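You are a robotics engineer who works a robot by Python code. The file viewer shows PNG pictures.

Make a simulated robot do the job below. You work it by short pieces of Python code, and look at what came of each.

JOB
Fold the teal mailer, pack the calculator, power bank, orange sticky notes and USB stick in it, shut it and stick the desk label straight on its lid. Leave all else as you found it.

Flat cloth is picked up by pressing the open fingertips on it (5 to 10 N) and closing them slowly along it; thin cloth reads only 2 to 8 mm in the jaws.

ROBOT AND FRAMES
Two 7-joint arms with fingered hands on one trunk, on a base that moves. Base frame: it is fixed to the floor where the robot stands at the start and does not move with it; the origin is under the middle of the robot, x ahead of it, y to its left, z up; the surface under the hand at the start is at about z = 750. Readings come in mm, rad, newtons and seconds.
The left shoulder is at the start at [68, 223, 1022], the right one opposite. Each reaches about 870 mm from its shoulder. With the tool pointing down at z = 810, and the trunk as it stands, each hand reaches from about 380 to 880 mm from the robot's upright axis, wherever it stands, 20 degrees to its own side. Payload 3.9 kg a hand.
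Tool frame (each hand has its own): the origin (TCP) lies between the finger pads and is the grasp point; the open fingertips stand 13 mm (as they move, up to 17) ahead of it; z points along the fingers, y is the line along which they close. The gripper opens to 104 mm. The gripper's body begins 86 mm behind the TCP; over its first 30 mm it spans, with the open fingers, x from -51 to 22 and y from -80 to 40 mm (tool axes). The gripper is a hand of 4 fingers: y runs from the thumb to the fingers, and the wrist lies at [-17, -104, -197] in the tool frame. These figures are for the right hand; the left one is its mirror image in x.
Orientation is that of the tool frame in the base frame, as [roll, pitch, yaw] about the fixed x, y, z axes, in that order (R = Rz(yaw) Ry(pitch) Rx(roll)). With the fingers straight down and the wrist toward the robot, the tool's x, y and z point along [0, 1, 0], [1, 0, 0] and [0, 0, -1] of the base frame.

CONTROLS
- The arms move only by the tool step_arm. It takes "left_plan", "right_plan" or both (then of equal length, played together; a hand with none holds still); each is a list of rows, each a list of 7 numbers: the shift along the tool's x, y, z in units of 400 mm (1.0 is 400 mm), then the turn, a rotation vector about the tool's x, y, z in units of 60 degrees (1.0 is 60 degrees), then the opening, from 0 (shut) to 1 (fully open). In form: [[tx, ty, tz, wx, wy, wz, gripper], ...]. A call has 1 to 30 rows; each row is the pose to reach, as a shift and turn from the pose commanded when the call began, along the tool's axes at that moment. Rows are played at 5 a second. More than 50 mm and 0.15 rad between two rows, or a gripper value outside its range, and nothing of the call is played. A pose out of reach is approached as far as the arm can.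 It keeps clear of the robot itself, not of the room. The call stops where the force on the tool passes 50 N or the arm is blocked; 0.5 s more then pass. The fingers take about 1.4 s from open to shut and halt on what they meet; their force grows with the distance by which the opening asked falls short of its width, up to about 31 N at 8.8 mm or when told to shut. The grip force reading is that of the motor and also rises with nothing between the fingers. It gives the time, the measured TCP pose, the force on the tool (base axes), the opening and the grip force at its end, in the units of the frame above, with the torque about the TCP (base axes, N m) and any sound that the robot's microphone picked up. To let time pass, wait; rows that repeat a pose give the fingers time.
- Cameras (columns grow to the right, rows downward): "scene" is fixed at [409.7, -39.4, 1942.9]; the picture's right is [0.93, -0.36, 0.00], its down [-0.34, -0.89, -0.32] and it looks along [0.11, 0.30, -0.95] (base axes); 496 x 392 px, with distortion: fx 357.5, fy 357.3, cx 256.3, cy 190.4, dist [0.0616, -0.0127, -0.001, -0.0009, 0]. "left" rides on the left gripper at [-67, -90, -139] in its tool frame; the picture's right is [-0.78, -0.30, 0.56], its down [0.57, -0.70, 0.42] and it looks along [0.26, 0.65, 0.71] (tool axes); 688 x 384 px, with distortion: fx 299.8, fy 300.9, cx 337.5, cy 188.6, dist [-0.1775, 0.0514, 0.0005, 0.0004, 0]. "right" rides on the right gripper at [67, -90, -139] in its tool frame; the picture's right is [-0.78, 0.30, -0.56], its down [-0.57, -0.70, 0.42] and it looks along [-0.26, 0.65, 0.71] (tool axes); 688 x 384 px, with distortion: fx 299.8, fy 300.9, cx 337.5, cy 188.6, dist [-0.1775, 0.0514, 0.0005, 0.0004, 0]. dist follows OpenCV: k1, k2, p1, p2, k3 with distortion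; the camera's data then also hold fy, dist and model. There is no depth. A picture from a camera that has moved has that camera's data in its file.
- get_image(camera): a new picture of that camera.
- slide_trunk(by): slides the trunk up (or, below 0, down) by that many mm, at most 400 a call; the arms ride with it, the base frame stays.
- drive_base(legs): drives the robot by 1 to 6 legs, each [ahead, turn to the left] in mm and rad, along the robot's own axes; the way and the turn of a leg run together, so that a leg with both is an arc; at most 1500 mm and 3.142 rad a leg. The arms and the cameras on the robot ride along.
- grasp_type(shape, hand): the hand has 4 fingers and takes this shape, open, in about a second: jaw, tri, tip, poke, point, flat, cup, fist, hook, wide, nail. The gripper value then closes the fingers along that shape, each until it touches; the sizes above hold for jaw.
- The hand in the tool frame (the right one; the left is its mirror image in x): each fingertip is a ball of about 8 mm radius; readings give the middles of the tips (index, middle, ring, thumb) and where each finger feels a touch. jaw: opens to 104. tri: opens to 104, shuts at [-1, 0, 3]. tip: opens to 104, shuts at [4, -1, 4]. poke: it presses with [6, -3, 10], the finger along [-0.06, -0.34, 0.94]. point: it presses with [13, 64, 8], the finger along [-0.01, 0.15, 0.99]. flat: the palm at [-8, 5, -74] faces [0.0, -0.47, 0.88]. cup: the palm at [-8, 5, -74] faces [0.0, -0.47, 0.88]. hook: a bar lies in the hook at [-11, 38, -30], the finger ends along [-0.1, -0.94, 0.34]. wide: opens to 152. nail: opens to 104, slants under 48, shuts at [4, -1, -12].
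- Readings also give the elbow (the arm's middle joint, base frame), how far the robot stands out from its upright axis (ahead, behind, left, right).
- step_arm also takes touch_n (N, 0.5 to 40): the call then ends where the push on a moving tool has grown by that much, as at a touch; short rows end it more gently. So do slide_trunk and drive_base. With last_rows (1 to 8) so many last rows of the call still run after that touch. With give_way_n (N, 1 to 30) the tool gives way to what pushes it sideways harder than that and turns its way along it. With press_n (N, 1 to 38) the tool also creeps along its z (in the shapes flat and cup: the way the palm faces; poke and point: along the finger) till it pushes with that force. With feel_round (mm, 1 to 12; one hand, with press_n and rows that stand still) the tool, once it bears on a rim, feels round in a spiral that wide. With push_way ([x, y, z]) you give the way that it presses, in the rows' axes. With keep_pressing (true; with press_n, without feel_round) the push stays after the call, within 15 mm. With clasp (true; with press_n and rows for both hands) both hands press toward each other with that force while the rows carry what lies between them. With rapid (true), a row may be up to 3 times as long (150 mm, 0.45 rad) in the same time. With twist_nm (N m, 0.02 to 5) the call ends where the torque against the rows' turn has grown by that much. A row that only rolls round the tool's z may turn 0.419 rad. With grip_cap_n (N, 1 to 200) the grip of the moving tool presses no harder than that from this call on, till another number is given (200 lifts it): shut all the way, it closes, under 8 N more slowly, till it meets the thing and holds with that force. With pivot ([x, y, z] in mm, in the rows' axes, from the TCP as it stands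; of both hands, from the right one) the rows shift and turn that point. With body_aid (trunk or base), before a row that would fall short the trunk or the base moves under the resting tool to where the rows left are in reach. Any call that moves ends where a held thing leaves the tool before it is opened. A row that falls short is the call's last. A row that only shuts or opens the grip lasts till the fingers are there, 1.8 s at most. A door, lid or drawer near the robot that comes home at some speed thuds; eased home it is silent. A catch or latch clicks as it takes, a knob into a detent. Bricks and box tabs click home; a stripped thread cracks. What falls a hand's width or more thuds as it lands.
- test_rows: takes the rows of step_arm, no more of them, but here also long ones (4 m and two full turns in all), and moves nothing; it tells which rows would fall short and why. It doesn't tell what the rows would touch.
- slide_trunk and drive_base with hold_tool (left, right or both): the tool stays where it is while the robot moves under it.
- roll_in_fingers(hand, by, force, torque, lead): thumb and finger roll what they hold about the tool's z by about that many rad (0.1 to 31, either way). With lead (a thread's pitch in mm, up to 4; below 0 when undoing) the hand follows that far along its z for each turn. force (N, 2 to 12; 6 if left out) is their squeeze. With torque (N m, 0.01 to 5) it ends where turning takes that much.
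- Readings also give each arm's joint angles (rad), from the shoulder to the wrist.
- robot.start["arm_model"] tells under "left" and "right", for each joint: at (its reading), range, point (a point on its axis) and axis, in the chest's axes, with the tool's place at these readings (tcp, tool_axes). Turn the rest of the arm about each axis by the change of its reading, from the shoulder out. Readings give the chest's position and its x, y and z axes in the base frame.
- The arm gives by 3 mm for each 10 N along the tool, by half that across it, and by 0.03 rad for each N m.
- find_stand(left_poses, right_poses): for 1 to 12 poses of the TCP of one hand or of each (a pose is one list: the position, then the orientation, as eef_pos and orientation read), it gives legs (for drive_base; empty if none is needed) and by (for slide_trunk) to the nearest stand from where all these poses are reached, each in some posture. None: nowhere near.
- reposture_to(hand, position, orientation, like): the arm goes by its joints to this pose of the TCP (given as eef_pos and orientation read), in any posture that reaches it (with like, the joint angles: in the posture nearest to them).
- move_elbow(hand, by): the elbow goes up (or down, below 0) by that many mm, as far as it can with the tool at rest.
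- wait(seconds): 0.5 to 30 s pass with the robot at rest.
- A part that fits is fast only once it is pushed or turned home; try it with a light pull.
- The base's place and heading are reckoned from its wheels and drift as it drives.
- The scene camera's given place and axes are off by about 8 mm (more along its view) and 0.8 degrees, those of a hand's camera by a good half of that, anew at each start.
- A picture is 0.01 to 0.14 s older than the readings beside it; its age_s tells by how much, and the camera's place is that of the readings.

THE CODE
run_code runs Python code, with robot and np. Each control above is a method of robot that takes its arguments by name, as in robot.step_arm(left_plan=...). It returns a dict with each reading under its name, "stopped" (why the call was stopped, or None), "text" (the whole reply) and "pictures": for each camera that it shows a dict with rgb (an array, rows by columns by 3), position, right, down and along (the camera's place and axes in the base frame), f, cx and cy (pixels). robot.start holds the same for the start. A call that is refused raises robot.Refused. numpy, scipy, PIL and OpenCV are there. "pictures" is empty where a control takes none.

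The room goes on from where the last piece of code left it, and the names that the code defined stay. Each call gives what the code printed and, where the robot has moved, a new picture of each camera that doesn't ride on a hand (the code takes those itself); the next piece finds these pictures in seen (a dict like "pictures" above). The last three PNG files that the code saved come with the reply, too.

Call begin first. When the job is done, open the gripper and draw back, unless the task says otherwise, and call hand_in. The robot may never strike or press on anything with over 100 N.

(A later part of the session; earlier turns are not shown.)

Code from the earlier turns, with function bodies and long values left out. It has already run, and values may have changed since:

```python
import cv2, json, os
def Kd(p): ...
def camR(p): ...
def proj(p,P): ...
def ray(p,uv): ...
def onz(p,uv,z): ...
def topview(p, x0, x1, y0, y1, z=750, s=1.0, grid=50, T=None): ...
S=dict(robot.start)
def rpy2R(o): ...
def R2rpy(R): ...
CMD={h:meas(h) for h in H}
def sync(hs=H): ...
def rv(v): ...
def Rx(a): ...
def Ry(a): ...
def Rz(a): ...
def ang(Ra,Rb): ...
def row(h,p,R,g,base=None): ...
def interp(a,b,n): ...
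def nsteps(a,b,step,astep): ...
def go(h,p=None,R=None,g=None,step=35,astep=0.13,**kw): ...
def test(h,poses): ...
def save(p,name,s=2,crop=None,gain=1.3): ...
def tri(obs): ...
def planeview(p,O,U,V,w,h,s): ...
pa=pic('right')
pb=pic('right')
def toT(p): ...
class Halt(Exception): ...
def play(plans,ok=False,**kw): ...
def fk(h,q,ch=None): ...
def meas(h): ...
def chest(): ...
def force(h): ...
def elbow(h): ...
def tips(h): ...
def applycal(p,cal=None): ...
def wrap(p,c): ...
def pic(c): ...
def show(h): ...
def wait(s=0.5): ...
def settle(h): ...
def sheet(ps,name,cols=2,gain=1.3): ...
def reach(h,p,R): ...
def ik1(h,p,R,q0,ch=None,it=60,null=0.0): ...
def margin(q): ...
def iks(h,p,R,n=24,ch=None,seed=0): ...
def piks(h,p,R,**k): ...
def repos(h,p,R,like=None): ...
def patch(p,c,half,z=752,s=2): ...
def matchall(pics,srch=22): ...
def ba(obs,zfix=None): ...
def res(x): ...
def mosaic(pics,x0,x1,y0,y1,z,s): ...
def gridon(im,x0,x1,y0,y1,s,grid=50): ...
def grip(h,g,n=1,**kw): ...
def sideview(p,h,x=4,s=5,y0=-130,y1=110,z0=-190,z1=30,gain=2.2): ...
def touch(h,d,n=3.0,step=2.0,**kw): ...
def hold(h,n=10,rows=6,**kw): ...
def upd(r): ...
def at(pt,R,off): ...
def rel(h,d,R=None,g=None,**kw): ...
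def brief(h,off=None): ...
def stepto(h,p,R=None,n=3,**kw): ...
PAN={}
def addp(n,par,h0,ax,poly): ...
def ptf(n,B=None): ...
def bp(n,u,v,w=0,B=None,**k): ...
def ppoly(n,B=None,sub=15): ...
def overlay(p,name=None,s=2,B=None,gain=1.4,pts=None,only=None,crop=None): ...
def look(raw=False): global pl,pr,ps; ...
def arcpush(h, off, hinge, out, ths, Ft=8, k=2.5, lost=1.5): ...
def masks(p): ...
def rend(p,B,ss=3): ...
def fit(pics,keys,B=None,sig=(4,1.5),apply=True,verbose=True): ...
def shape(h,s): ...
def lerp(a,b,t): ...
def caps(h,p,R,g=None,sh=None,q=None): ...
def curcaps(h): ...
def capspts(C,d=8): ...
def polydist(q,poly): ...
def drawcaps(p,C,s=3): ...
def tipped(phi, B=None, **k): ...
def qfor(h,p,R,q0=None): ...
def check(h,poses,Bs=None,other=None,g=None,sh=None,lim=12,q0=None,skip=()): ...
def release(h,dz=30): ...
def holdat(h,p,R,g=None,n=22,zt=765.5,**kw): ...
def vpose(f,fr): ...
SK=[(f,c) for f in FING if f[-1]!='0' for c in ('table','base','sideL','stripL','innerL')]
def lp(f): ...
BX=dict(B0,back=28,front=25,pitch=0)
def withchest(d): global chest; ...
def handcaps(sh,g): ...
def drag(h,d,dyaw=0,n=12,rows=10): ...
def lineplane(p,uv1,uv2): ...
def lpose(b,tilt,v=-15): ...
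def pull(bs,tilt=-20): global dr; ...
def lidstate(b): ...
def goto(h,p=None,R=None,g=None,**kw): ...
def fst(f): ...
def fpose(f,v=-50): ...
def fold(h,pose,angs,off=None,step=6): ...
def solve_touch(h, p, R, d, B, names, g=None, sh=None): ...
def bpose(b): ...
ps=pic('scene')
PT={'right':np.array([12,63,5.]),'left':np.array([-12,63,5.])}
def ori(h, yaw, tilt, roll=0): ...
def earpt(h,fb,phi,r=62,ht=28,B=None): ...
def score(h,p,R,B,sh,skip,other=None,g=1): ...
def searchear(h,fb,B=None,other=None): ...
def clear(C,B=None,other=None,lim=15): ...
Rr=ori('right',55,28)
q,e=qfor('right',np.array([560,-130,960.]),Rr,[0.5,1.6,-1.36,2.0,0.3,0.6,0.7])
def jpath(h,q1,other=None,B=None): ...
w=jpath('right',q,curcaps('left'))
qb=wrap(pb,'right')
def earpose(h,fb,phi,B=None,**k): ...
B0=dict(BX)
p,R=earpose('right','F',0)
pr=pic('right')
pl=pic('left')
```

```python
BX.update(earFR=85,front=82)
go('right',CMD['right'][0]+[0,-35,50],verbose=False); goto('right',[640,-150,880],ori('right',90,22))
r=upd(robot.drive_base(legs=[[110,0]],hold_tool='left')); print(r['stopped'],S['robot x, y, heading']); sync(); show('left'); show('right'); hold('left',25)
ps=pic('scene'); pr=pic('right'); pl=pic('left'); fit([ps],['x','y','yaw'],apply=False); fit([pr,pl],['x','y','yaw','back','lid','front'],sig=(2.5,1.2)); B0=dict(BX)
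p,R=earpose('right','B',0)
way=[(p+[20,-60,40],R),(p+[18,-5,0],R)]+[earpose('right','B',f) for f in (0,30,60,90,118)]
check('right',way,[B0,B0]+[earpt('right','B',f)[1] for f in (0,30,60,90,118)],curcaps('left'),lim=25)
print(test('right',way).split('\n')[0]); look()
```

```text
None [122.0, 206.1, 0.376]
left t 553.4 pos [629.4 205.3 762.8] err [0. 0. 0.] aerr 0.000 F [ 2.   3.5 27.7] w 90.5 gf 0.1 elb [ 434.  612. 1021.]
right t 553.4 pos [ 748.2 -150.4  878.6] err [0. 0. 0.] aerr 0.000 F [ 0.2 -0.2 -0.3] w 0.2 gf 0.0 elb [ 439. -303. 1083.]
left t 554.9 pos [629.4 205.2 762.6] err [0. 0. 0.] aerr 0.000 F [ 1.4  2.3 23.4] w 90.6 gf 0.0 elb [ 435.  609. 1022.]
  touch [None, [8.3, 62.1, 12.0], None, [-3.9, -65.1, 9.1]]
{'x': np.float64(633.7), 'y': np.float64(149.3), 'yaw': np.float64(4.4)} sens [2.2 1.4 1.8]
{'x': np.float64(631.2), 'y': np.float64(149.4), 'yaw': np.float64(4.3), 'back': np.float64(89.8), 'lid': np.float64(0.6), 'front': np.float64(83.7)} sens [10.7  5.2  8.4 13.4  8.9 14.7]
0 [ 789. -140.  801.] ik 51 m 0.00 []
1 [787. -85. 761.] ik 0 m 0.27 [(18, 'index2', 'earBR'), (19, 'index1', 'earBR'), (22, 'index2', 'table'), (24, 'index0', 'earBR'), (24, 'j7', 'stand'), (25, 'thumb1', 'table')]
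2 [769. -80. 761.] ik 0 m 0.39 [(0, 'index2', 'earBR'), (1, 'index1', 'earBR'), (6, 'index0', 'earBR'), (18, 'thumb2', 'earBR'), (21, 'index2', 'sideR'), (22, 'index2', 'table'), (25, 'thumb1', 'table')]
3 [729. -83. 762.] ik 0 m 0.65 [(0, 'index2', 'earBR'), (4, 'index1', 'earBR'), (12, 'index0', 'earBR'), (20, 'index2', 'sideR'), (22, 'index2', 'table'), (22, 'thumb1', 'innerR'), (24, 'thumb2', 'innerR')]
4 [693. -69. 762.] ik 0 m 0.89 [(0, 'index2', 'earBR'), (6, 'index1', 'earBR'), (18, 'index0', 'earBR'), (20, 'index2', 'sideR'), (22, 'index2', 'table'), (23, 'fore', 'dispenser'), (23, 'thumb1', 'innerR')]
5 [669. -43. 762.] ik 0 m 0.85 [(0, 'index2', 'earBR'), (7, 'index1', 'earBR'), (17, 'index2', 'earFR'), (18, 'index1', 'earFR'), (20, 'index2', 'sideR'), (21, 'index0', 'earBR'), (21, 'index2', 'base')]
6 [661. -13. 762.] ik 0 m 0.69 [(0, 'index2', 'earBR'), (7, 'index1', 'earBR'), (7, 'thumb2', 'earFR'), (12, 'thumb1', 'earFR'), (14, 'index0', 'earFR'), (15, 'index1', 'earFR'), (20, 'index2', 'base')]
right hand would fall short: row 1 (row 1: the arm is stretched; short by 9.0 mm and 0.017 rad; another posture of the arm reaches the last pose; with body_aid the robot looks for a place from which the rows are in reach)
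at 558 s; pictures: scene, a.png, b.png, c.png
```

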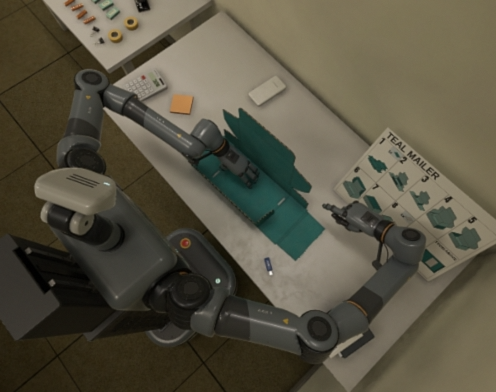

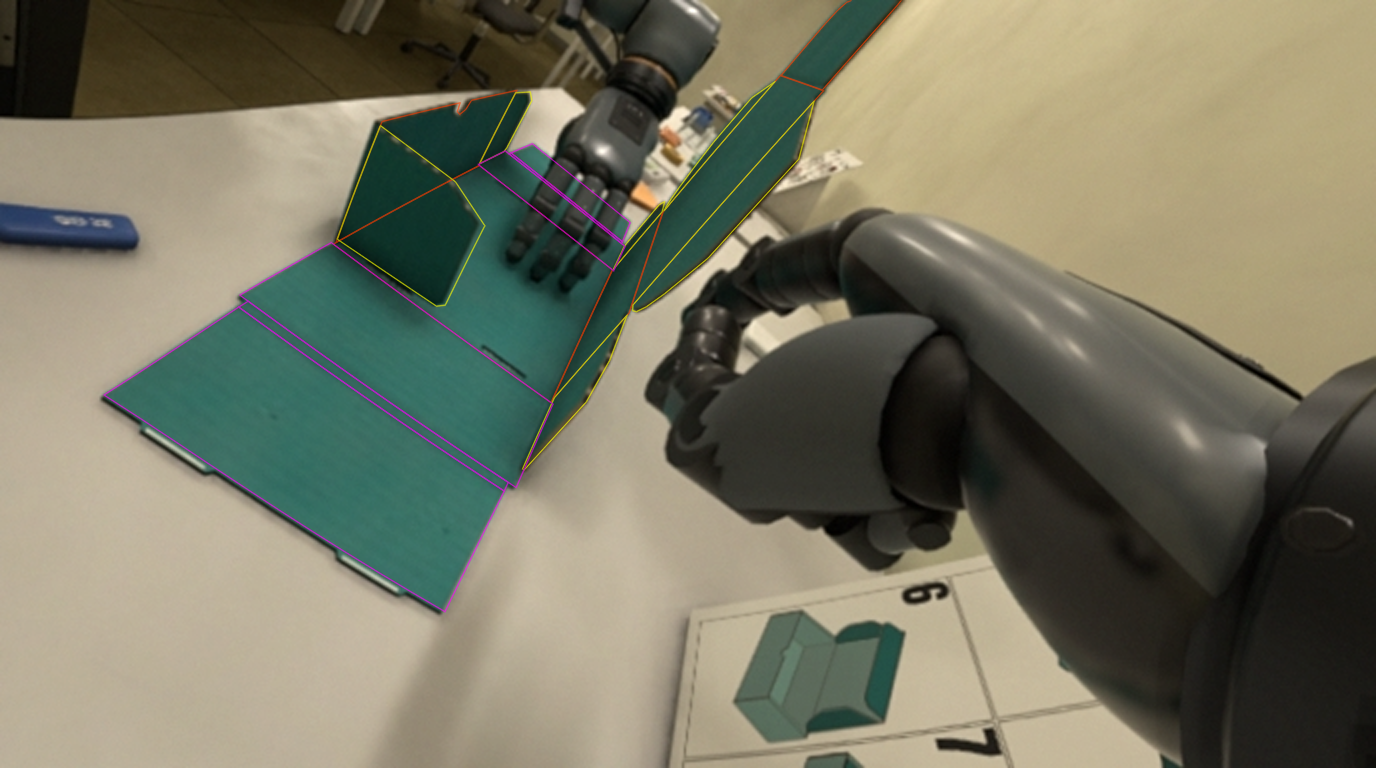

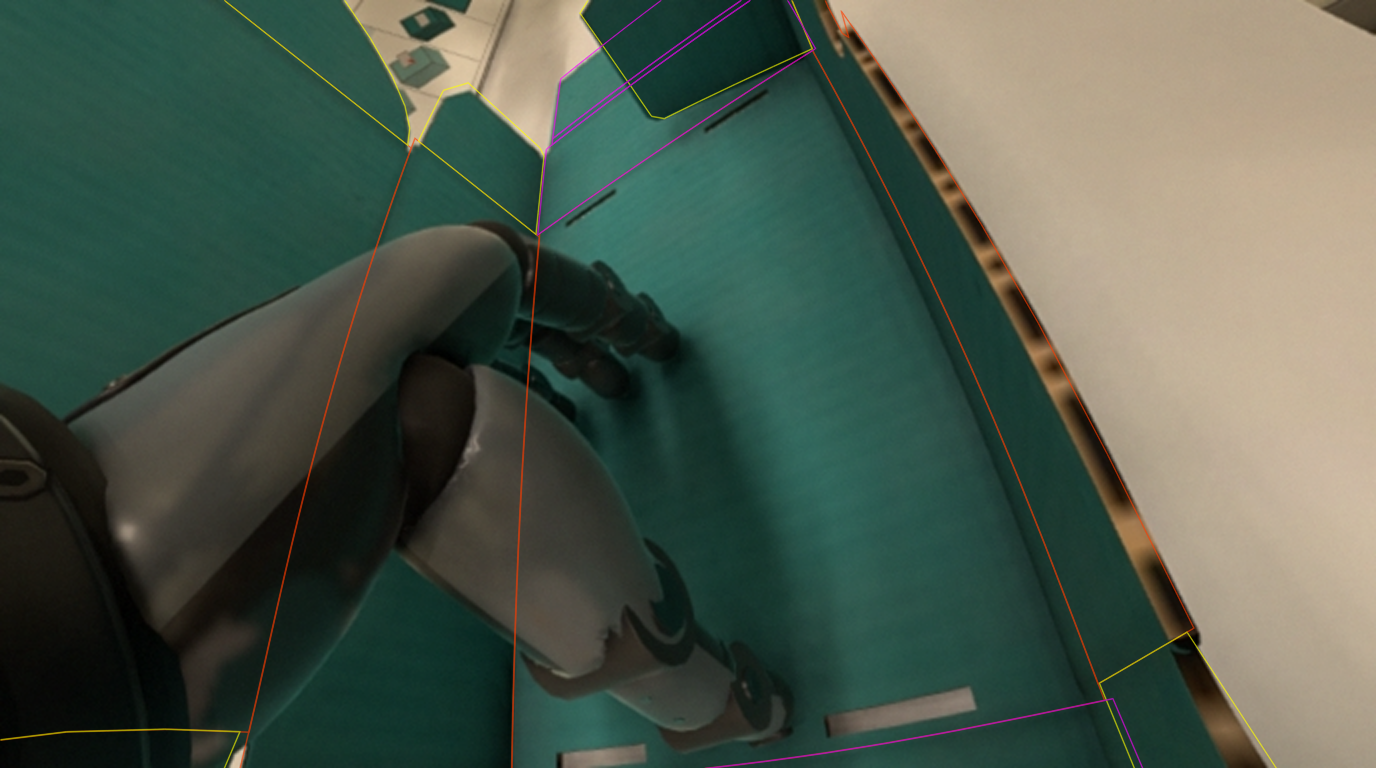

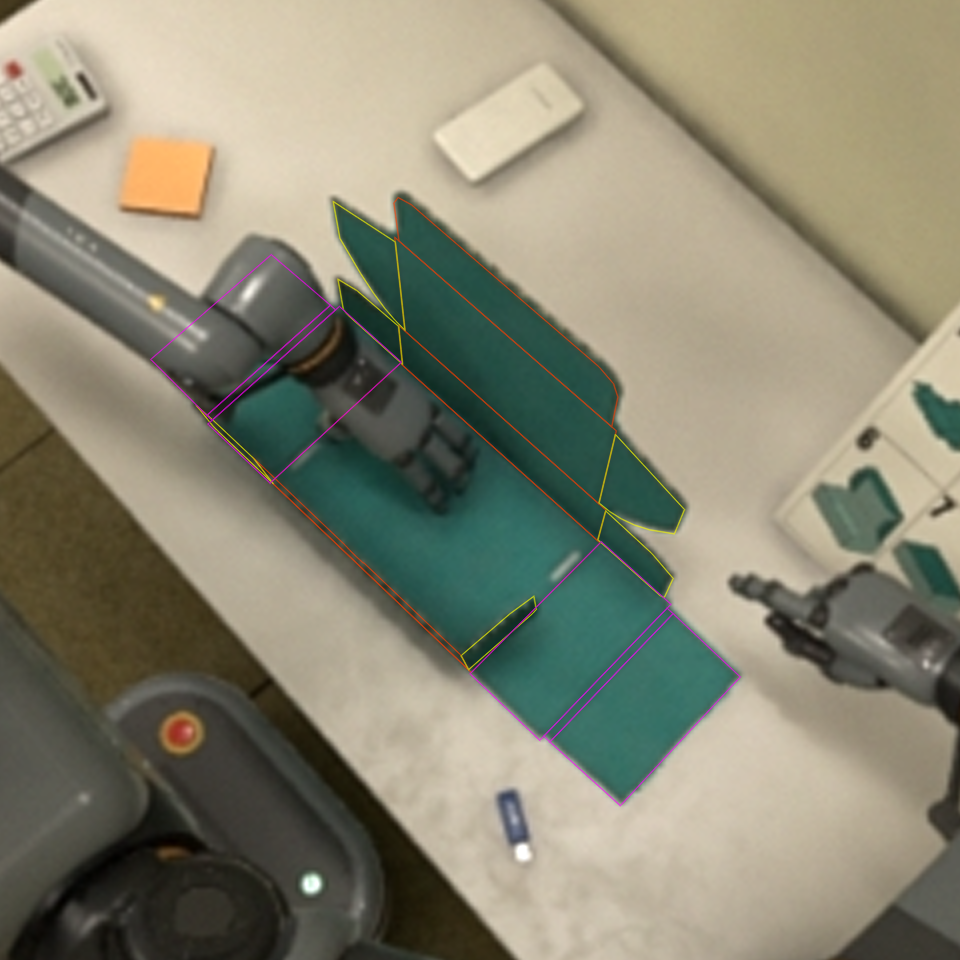

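```python
def earpose(h,fb,phi,B=None,**k):
    c,Bx=earpt(h,fb,phi,B=B,**k)
    R=ori(h,50+25*phi/118,17) if fb=='F' else ori(h,102-22*phi/118,22)
    return at(c,R,PT[h]),R
p,R=earpose('right','B',0)
way=[(p+[4,-45,10],ori('right',92,22)),(p+[12,-5,0],R)]
check('right',way,B0,curcaps('left'),lim=25)
if 'every' in test('right',way):
    goto('right',*way[0],step=20); goto('right',*way[1],step=10)
    fold('right',lambda f:earpose('right','B',f),[0,12,24,36,48,60,72,84,96,108,119],PT['right']); wait(0.5)
    fold('right',lambda f:earpose('right','B',f),[100,85,70],PT['right'])
    goto('right',CMD['right'][0]+[-10,-70,70],step=20)
    BX['earBR']=85; look()
```

```text
0 [ 770. -127.  771.] ik 0 m 0.51 [(24, 'index2', 'earBR')]
1 [778. -87. 761.] ik 0 m 0.36 [(12, 'index1', 'earBR'), (12, 'index2', 'earBR'), (18, 'index0', 'earBR'), (22, 'index2', 'table'), (25, 'thumb1', 'table')]
0    [739.4 -27.3 781.9] F [0.2 0.2 1.1] tips [13.6, 63.7, 0.4] [19.0, 29.7, -26.1] touch None
12    [726.3 -27.6 782.9] F [0.4 0.9 0.2] tips [13.6, 63.7, 0.4] [19.0, 29.7, -26.1] touch [[18.4, 65.1, 1.6], None, None, None]
24    [711.8 -27.4 783.4] F [ 0.9 -0.  -0.4] tips [13.8, 62.0, -0.2] [19.0, 29.7, -26.1] touch [[17.9, 69.3, 5.6], None, None, None]
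36    [699.5 -24.3 781.4] F [ 1.3 -0.2  0.2] tips [12.0, 60.2, 1.0] [19.0, 29.7, -26.1] touch [[17.7, 65.8, 6.3], None, None, None]
48    [688.  -16.8 782.2] F [ 1.7 -0.9  0.1] tips [12.7, 64.4, -0.8] [19.0, 29.7, -26.1] touch [[18.4, 70.2, 4.5], None, None, None]
60    [678.1  -8.6 782.8] F [ 0.2 -0.4  0.1] tips [12.6, 62.6, -0.2] [19.0, 29.7, -26.1] touch [[18.2, 69.7, 5.6], None, None, None]
72    [669.4   0.1 782.5] F [0.7 0.3 1.2] tips [12.8, 61.9, -0.1] [19.0, 29.7, -26.1] touch [[17.9, 68.6, 6.1], None, None, None]
84    [664.4  12.3 783. ] F [ 0.5 -0.8  0.2] tips [12.6, 62.6, -0.3] [19.0, 29.7, -26.1] touch [[18.2, 69.0, 5.7], None, None, None]
96    [659.   24.4 781.3] F [-0.1 -0.7  0.3] tips [12.9, 62.4, -0.6] [19.0, 29.7, -26.1] touch [[7.8, 69.1, 6.4], None, None, None]
108    [661.6  37.7 783.2] F [ 0.  -0.8  0.4] tips [13.6, 63.0, 0.4] [19.0, 29.7, -26.1] touch [[8.7, 70.0, 5.4], None, None, None]
119    [662.7  49.7 782.2] F [-0.1 -0.3 -0.3] tips [13.6, 63.0, 0.4] [19.0, 29.7, -26.1] touch [[9.6, 70.9, 5.0], None, None, None]
100    [661.6  29.5 783.9] F [ 0.1 -1.   0.4] tips [13.4, 62.7, -1.1] [19.0, 29.7, -26.1] touch None
85    [664.2  13.4 782.9] F [-0.2  0.2  0.7] tips [13.4, 62.7, -1.1] [19.0, 29.7, -26.1] touch None
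70    [671.5  -1.3 783.3] F [-0.1  0.   0.3] tips [13.4, 62.7, -1.1] [19.0, 29.7, -26.1] touch None
at 584 s; pictures: scene, a.png, b.png, c.png
```

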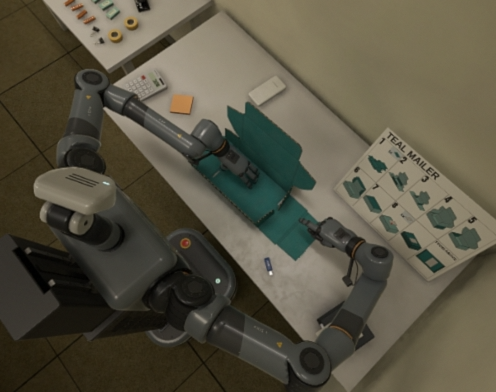

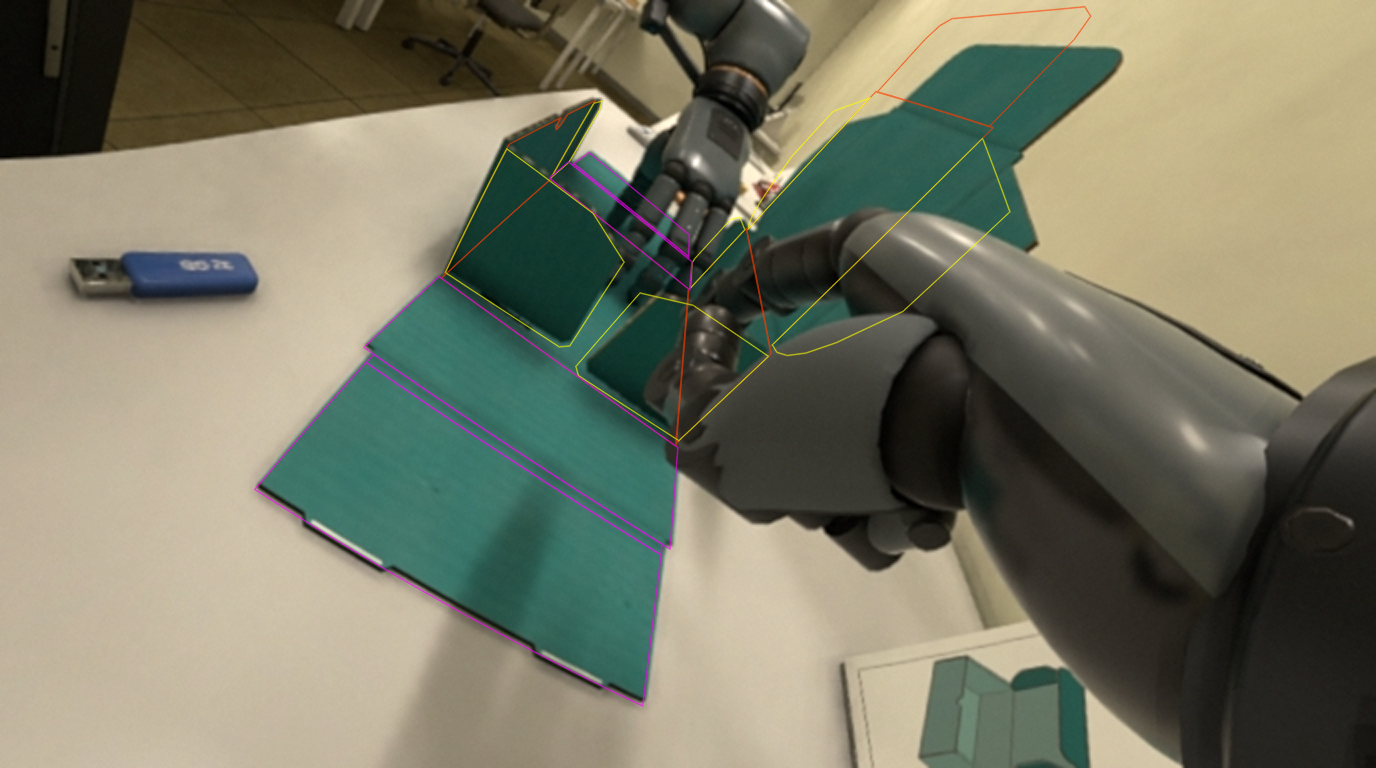

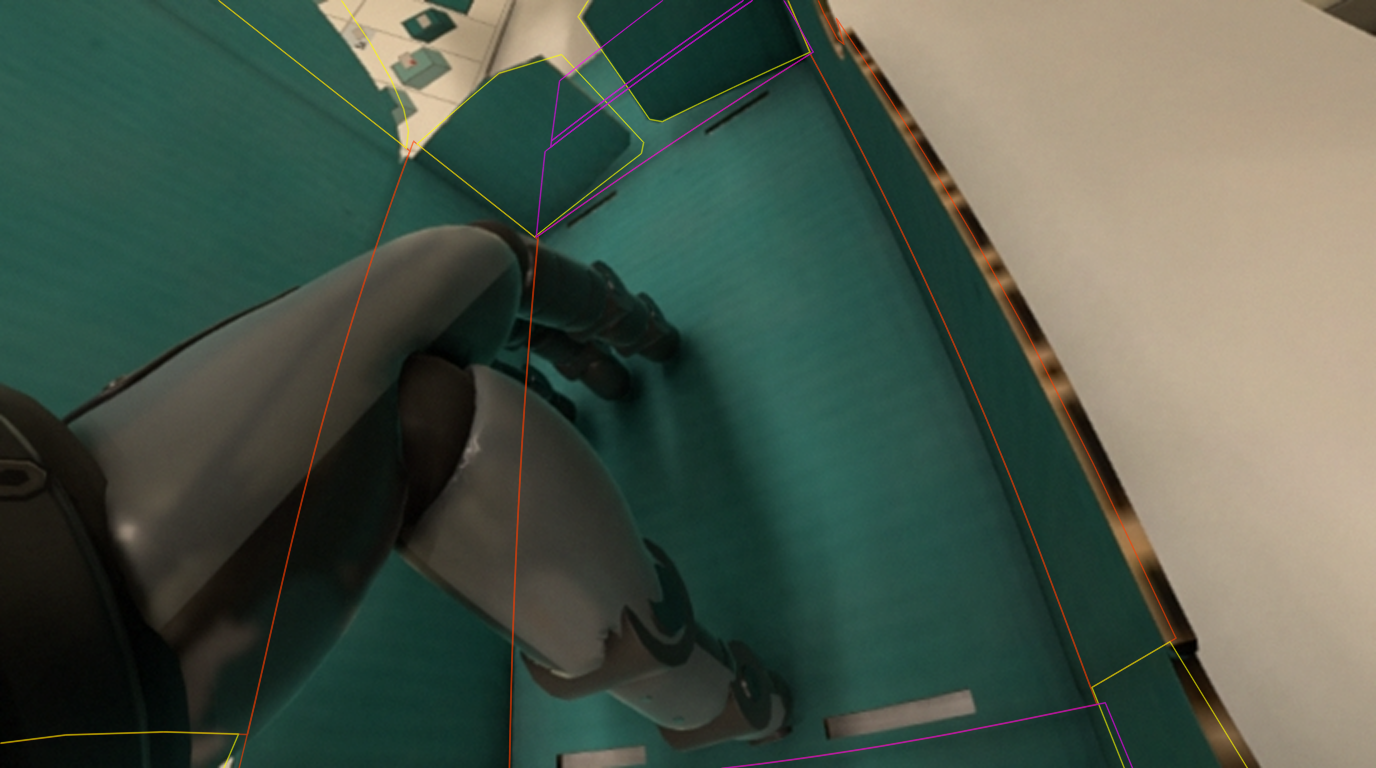

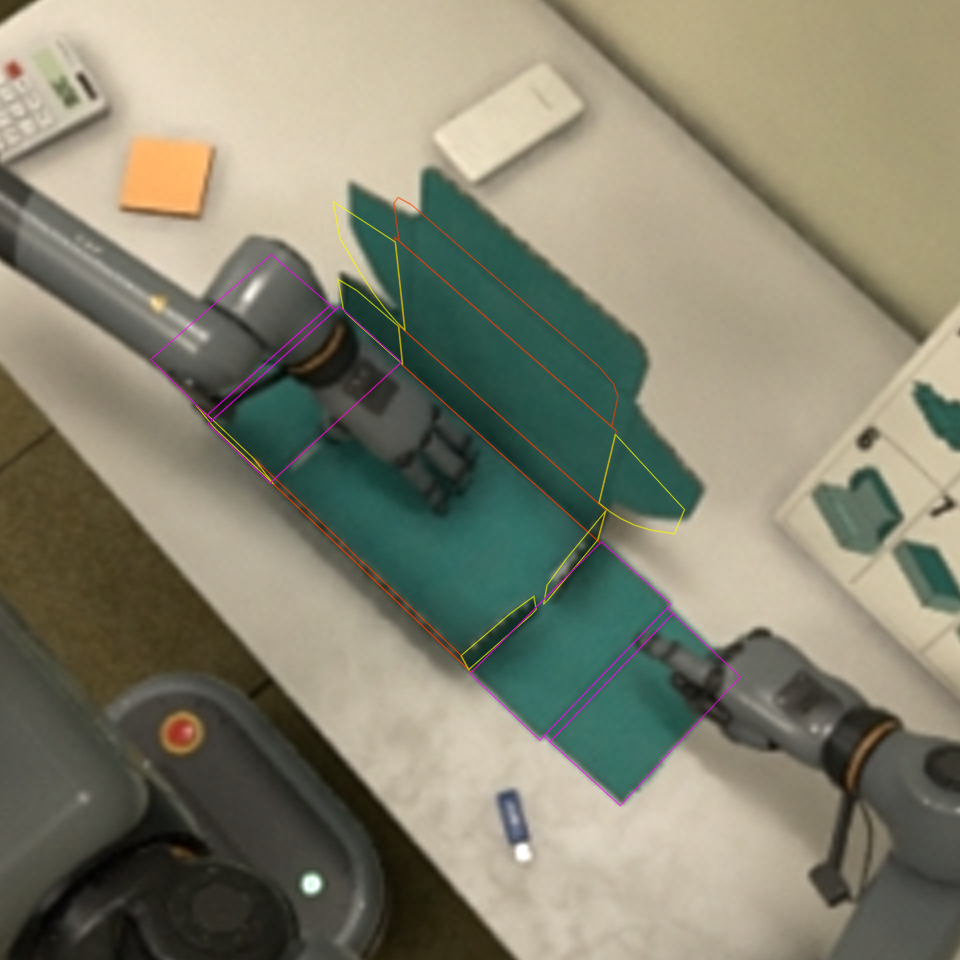

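```python
BX.update(back=82,earBR=87,front=83); fit([ps,pr,pl],['x','y','yaw','back','lid','front'],sig=(2.5,1.2)); B0=dict(BX)
release('left',60); go('left',CMD['left'][0]+[-15,20,70],verbose=False); goto('left',[600,430,930],ori('left',60,15)); print(S['left_joint angles'])
shape('right','jaw'); 
RR=ori('right',72,0); pR=bp('base',-2,-32); pR[2]=765
check('right',[(pR+[0,-40,130],RR),(pR+[0,0,110],RR),(pR,RR)],BX,curcaps('left'),g=1,lim=25,skip=SK)
print(test('right',[(pR+[0,-120,130],RR),(pR+[0,0,110],RR),(pR,RR)]).split('\n')[0])
```

```text
{'x': np.float64(631.7), 'y': np.float64(151.4), 'yaw': np.float64(4.2), 'back': np.float64(85.9), 'lid': np.float64(-1.5), 'front': np.float64(83.5)} sens [11.3  5.   8.4 16.8 12.6 15.4]
[0.848, 2.264, -0.885, 2.358, 2.88, -0.623, -1.133]
0 [632.  79. 895.] ik 0 m 0.47 []
1 [632. 119. 875.] ik 0 m 0.40 []
2 [632. 119. 765.] ik 0 m 0.46 [(23, 'ring1', 'back'), (24, 'ring2', 'back')]
every row is in reach
at 593 s; pictures: scene
```

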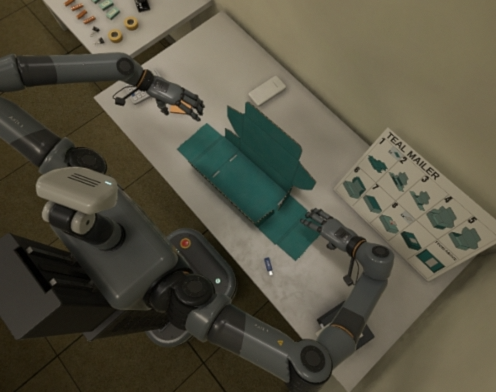

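```python
goto('right',pR+[0,-150,135],RR); goto('right',pR+[0,0,120],RR); holdat('right',pR,RR,1.0,25)
goto('left',[600,500,1000],ori('left',60,15))
Rl=ori('left',80,22); tgt=np.array([660,470,960.])
q,e=qfor('left',tgt,Rl,[0.67,2.0,-1.1,2.0,0.2,0.77,1.25]); print(q,e); w=jpath('left',q,curcaps('right')); print(w)
```

```text
STOPPED: stopped in row 11 (right hand): the force on the tool changed by as much as was asked; the commanded pose now lies on the row's line, as far along as the tool got
right t 608.3 pos [634.6 122.1 762.9] err [0. 0. 0.] aerr 0.000 F [-3.6 -7.2 26.1] w 101.2 gf 0.0 elb [ 476. -279. 1076.]
  touch [None, [-9.0, 60.4, 12.2], None, [-0.5, -60.8, 7.9]]
[ 0.685  1.855 -0.971  1.721 -0.209  1.151  1.443] 6.253912522098591e-06
[(72, 'middle2', 'dustL')]
at 611 s; pictures: scene
```

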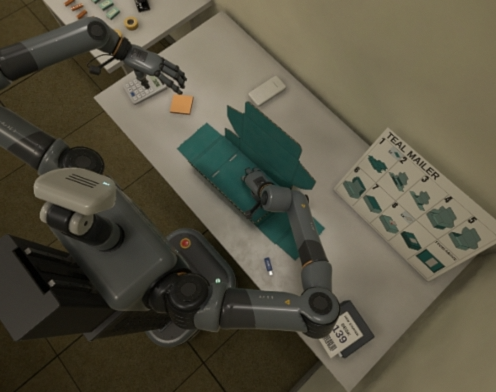

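```python
shape('left','point'); repos('left',tgt,Rl,q)
ps=pic('scene'); pr=pic('right'); pl=pic('left'); fit([pr,pl,ps],['x','y','yaw','back','lid','front'],sig=(2.5,1.2)); B0=dict(BX)
for fb,ap in [('B',[12,5,0]),('F',[-18,5,0])]:
    p,R=earpose('left',fb,0)
    way=[(p+ap,R)]+[earpose('left',fb,f) for f in (0,30,60,90,118)]
    check('left',way,[B0]+[earpt('left',fb,f)[1] for f in (0,30,60,90,118)],curcaps('right'),lim=20)
    print(test('left',way).split('\n')[0])
look()
```

```text
left t 619.8 pos [660.6 469.9 960.5] err [ 0.6 -0.1  0.5] aerr 0.004 F [ 0.2 -0.1 -0.4] w 0.1 gf 0.0 elb [ 294.  660. 1149.]
  q [0.651, 1.864, -0.935, 1.726, -0.201, 1.152, 1.442]
{'x': np.float64(633.4), 'y': np.float64(148.3), 'yaw': np.float64(4.2), 'back': np.float64(86.3), 'lid': np.float64(-2.6), 'front': np.float64(82.5)} sens [12.5  7.   8.7 14.7 10.7 16.9]
0 [746. 402. 761.] ik 0 m 0.57 [(12, 'index1', 'earBL'), (12, 'index2', 'earBL'), (16, 'index0', 'earBL')]
1 [734. 397. 761.] ik 0 m 0.62 [(0, 'index1', 'earBL'), (0, 'index2', 'earBL'), (3, 'index0', 'earBL'), (17, 'thumb2', 'earBL')]
2 [696. 393. 763.] ik 0 m 0.81 [(0, 'index2', 'earBL'), (3, 'index1', 'earBL'), (11, 'index0', 'earBL')]
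3 [665. 374. 765.] ik 0 m 0.92 [(0, 'index2', 'earBL'), (6, 'index1', 'earBL'), (18, 'index0', 'earBL')]
4 [647. 344. 765.] ik 0 m 0.74 [(0, 'index2', 'earBL'), (7, 'index1', 'earBL')]
5 [646. 314. 765.] ik 0 m 0.65 [(0, 'index2', 'earBL'), (7, 'index1', 'earBL')]
every row is in reach
0 [472. 382. 765.] ik 172 m 0.00 [(17, 'index2', 'earFL'), (20, 'index1', 'earFL')]
1 [490. 377. 765.] ik 158 m 0.00 [(0, 'index2', 'earFL'), (2, 'index1', 'earFL'), (8, 'index0', 'earFL')]
2 [528. 380. 769.] ik 65 m 0.00 [(0, 'index2', 'earFL'), (4, 'index1', 'earFL'), (13, 'index0', 'earFL')]
3 [562. 366. 773.] ik 0 m 0.06 [(0, 'index2', 'earFL'), (6, 'index1', 'earFL'), (17, 'index0', 'earFL')]
4 [585. 340. 775.] ik 0 m 0.22 [(0, 'index2', 'earFL'), (6, 'index1', 'earFL'), (18, 'index0', 'earFL')]
5 [591. 311. 774.] ik 0 m 0.31 [(0, 'index2', 'earFL'), (5, 'index1', 'earFL'), (15, 'index0', 'earFL')]
every row is in reach
at 623 s; pictures: scene, a.png, b.png, c.png
```

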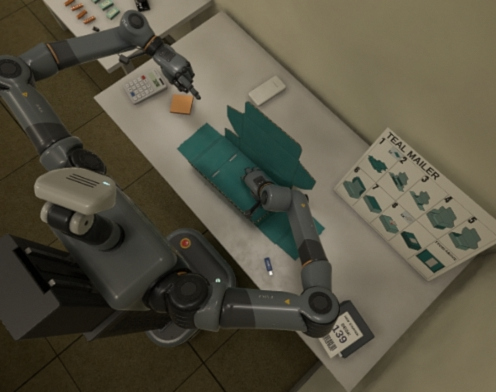

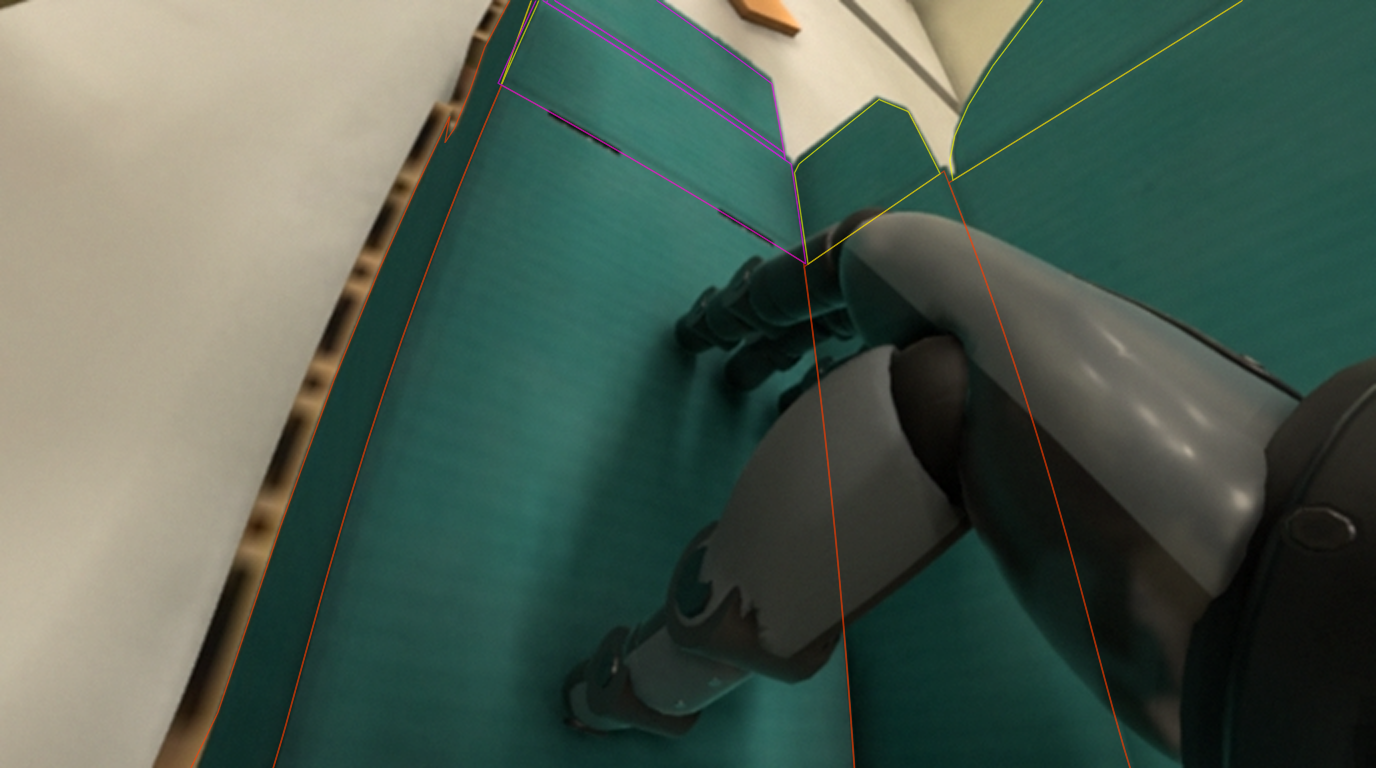

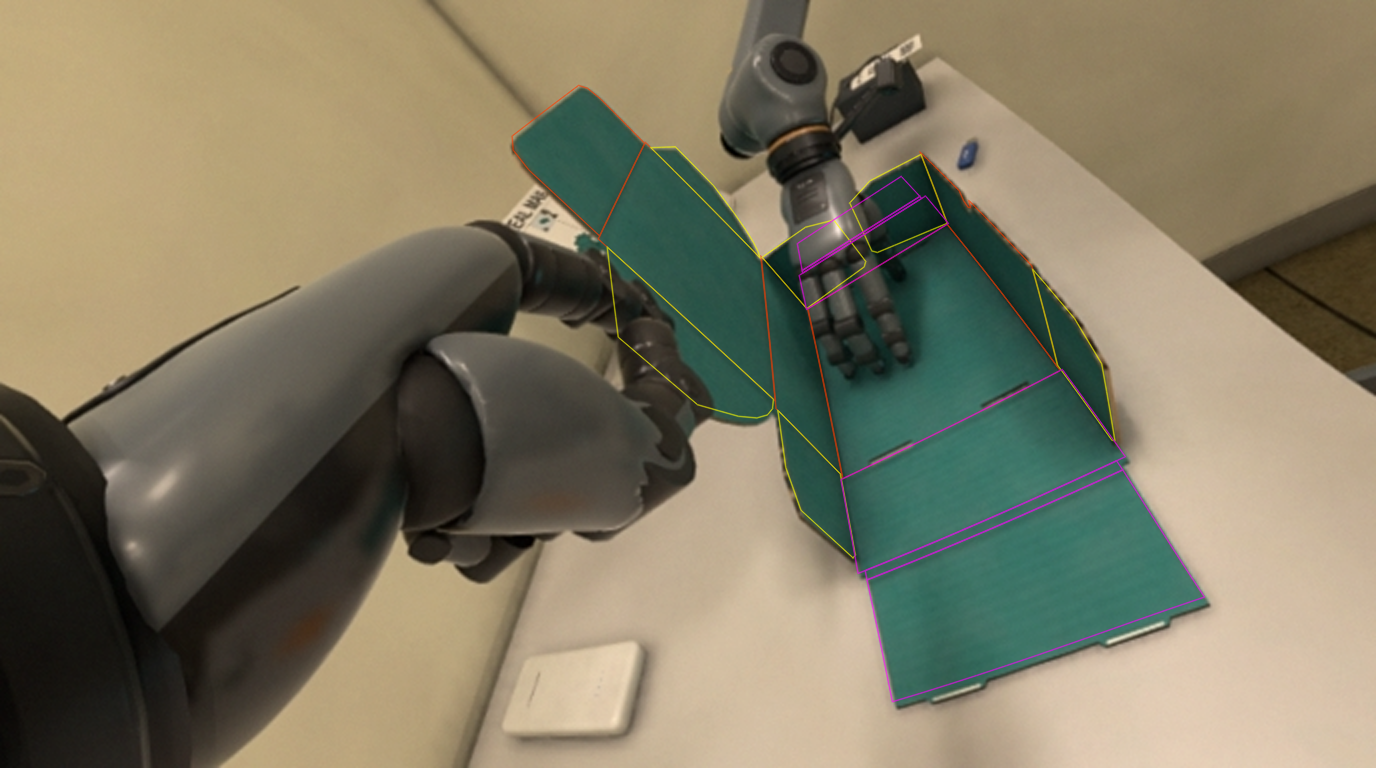

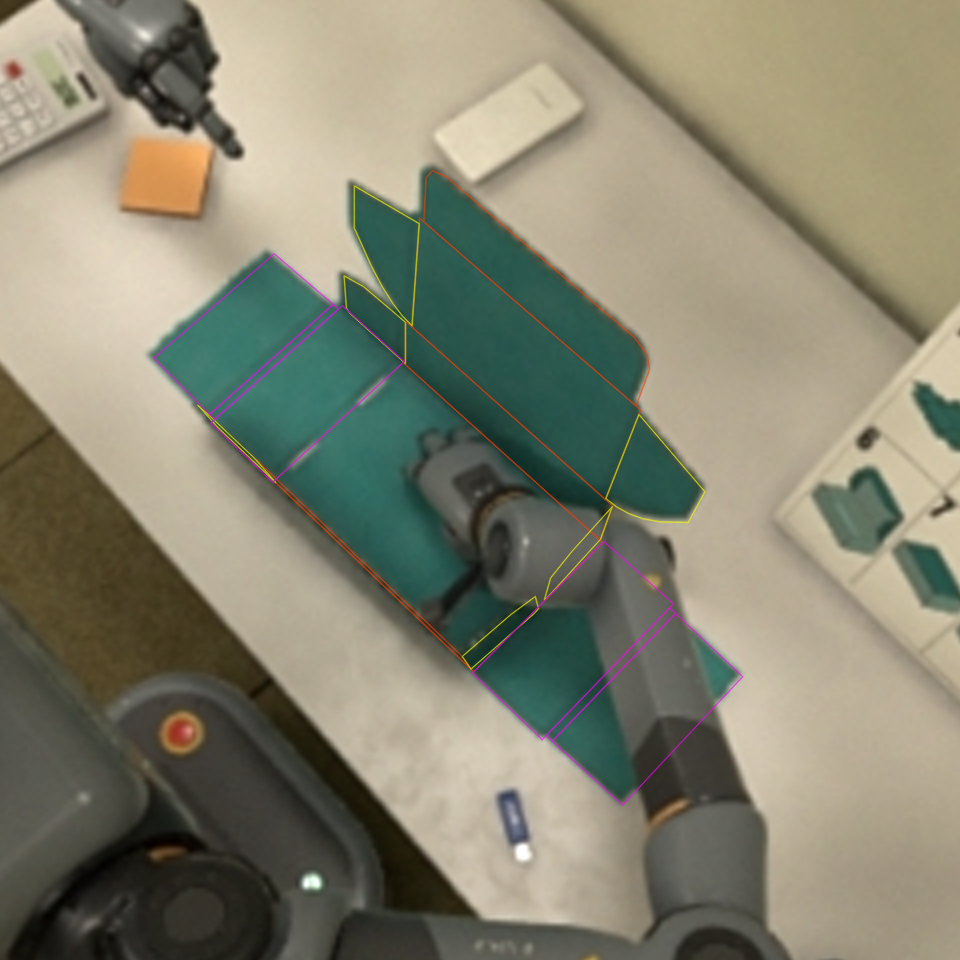

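```python
for n in PAN:
    if n!='base': PAN[n]['h0'][2]=-1.25
def rend(p,B,ss=3):
    h,w=p['rgb'].shape[:2]; im=np.zeros((h*ss,w*ss),np.uint8)
    for n in PAN:
        P=ppoly(n,B,sub=25); nz=ptf(n,B)[0][:,2]
        for d in (0,-2.3):
            uv=(proj(p,P+nz*d)+0.5)*ss-0.5
            uv=uv[np.isfinite(uv).all(1)]
            if len(uv)>2: cv2.fillPoly(im,[(uv*16).astype(np.int32)],255,cv2.LINE_8,4)
    return cv2.resize(im,(w,h),interpolation=cv2.INTER_AREA).astype(np.float32)/255
fit([pl],['x','y','yaw','back','lid','front'],sig=(2.5,1.2),apply=False); fit([ps],['x','y','yaw','back','lid'],sig=(2.5,1.2),apply=False)
fit([pl,ps],['x','y','yaw','back','lid','front'],sig=(2.5,1.2)); B0=dict(BX)
p,R=earpose('left','B',0)
goto('left',p+[8,50,90],R); goto('left',p+[12,8,0],R,step=15)
fold('left',lambda f:earpose('left','B',f),[0,12,24,36,48,60,72,84,96,108,119],PT['left']); wait(0.5)
fold('left',lambda f:earpose('left','B',f),[100,85,70],PT['left'])
goto('left',CMD['left'][0]+[-10,70,90],step=20)
BX['earBL']=86
r=upd(robot.drive_base(legs=[[-90,0]],hold_tool='right')); print(r['stopped'],S['robot x, y, heading']); sync(); hold('right',25)
ps=pic('scene'); pl=pic('left'); fit([pl,ps],['x','y','yaw','back','lid','front'],sig=(2.5,1.2)); B0=dict(BX); look()
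```

```text
{'x': np.float64(633.1), 'y': np.float64(151.6), 'yaw': np.float64(4.4), 'back': np.float64(84.8), 'lid': np.float64(-0.5), 'front': np.float64(83.4)} sens [4.4 3.3 4.3 9.1 6.8 3.9]
{'x': np.float64(632.1), 'y': np.float64(152.7), 'yaw': np.float64(4.4), 'back': np.float64(83.9), 'lid': np.float64(0.4)} sens [ 2.5  1.5  2.3 10.1  7.6]
{'x': np.float64(633.0), 'y': np.float64(151.7), 'yaw': np.float64(4.4), 'back': np.float64(84.8), 'lid': np.float64(-0.6), 'front': np.float64(83.5)} sens [ 5.1  3.6  4.9 13.6 10.2  4. ]
0    [713.  341.7 778.9] F [-1.3 -0.  -0.2] tips [-13.0, 62.8, -0.3] [-19.3, 29.9, -25.3] touch None
12    [700.5 341.5 779.2] F [ 0.8  0.9 -0.2] tips [-12.7, 62.5, -0.5] [-19.3, 29.9, -25.3] touch [[-22.1, 63.6, -15.1], None, None, None]
24    [686.9 338.6 780.3] F [1.2 0.1 0.2] tips [-13.3, 62.9, 0.8] [-19.3, 29.9, -25.3] touch [[-18.0, 69.9, 7.0], None, None, None]
36    [674.1 334.1 783.1] F [ 0.3 -0.4  0.1] tips [-13.3, 62.9, 0.8] [-19.3, 29.9, -25.3] touch [[-18.3, 68.2, 5.7], None, None, None]
48    [664.3 325.2 782.9] F [-0.1  0.8 -0.5] tips [-12.8, 62.0, 0.1] [-19.3, 29.9, -25.3] touch [[-17.4, 68.4, 6.4], None, None, None]
60    [655.6 315.  783.9] F [ 1.1  0.3 -0.8] tips [-13.2, 63.6, -0.2] [-19.3, 29.9, -25.3] touch [[-18.0, 69.1, 5.6], None, None, None]
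72    [649.  303.5 783.5] F [0.4 1.  0.4] tips [-12.7, 61.4, 0.9] [-19.3, 29.9, -25.3] touch [[-18.3, 69.3, 5.1], None, None, None]
84    [646.  291.8 783.1] F [0.2 1.2 0.7] tips [-13.1, 63.2, 0.4] [-19.3, 29.9, -25.3] touch [[-17.7, 69.7, 6.3], None, None, None]
96    [644.8 277.8 783.7] F [-0.1  0.9  0.6] tips [-13.1, 63.2, 0.4] [-19.3, 29.9, -25.3] touch [[-9.2, 70.1, 5.3], None, None, None]
108    [647.2 265.3 784.6] F [ 0.  -0.2 -0.4] tips [-13.1, 63.2, 0.4] [-19.3, 29.9, -25.3] touch [[-9.0, 68.4, 6.2], None, None, None]
119    [650.6 254.  783.4] F [-0.6  1.5  0.7] tips [-13.1, 63.2, 0.4] [-19.3, 29.9, -25.3] touch [[-9.5, 70.4, 5.7], None, None, None]
100    [646.3 272.9 783.4] F [-0.3  0.1 -1. ] tips [-12.3, 63.9, -0.3] [-19.3, 29.9, -25.3] touch [[-8.1, 71.2, 5.4], None, None, None]
85    [645.2 291.5 783.5] F [-0.3  0.4  0.6] tips [-12.9, 63.8, 0.0] [-19.3, 29.9, -25.3] touch None
70    [648.9 304.9 782.9] F [-0.2 -0.8  1.4] tips [-12.9, 63.8, 0.0] [-19.3, 29.9, -25.3] touch None
None [44.4, 174.8, 0.376]
right t 653.0 pos [634.8 123.7 762.7] err [0. 0. 0.] aerr 0.000 F [-2.8 -0.3 26. ] w 91.2 gf 0.1 elb [ 419. -245. 1048.]
  touch [None, [-8.2, 63.2, 12.1], None, [3.9, -65.2, 7.4]]
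{'x': np.float64(633.0), 'y': np.float64(151.7), 'yaw': np.float64(4.3), 'back': np.float64(86.8), 'lid': np.float64(-0.2), 'front': np.float64(83.0)} sens [ 4.3  3.2  4.3 14.1 11.   0.8]
at 656 s; pictures: scene, a.png, b.png, c.png
```

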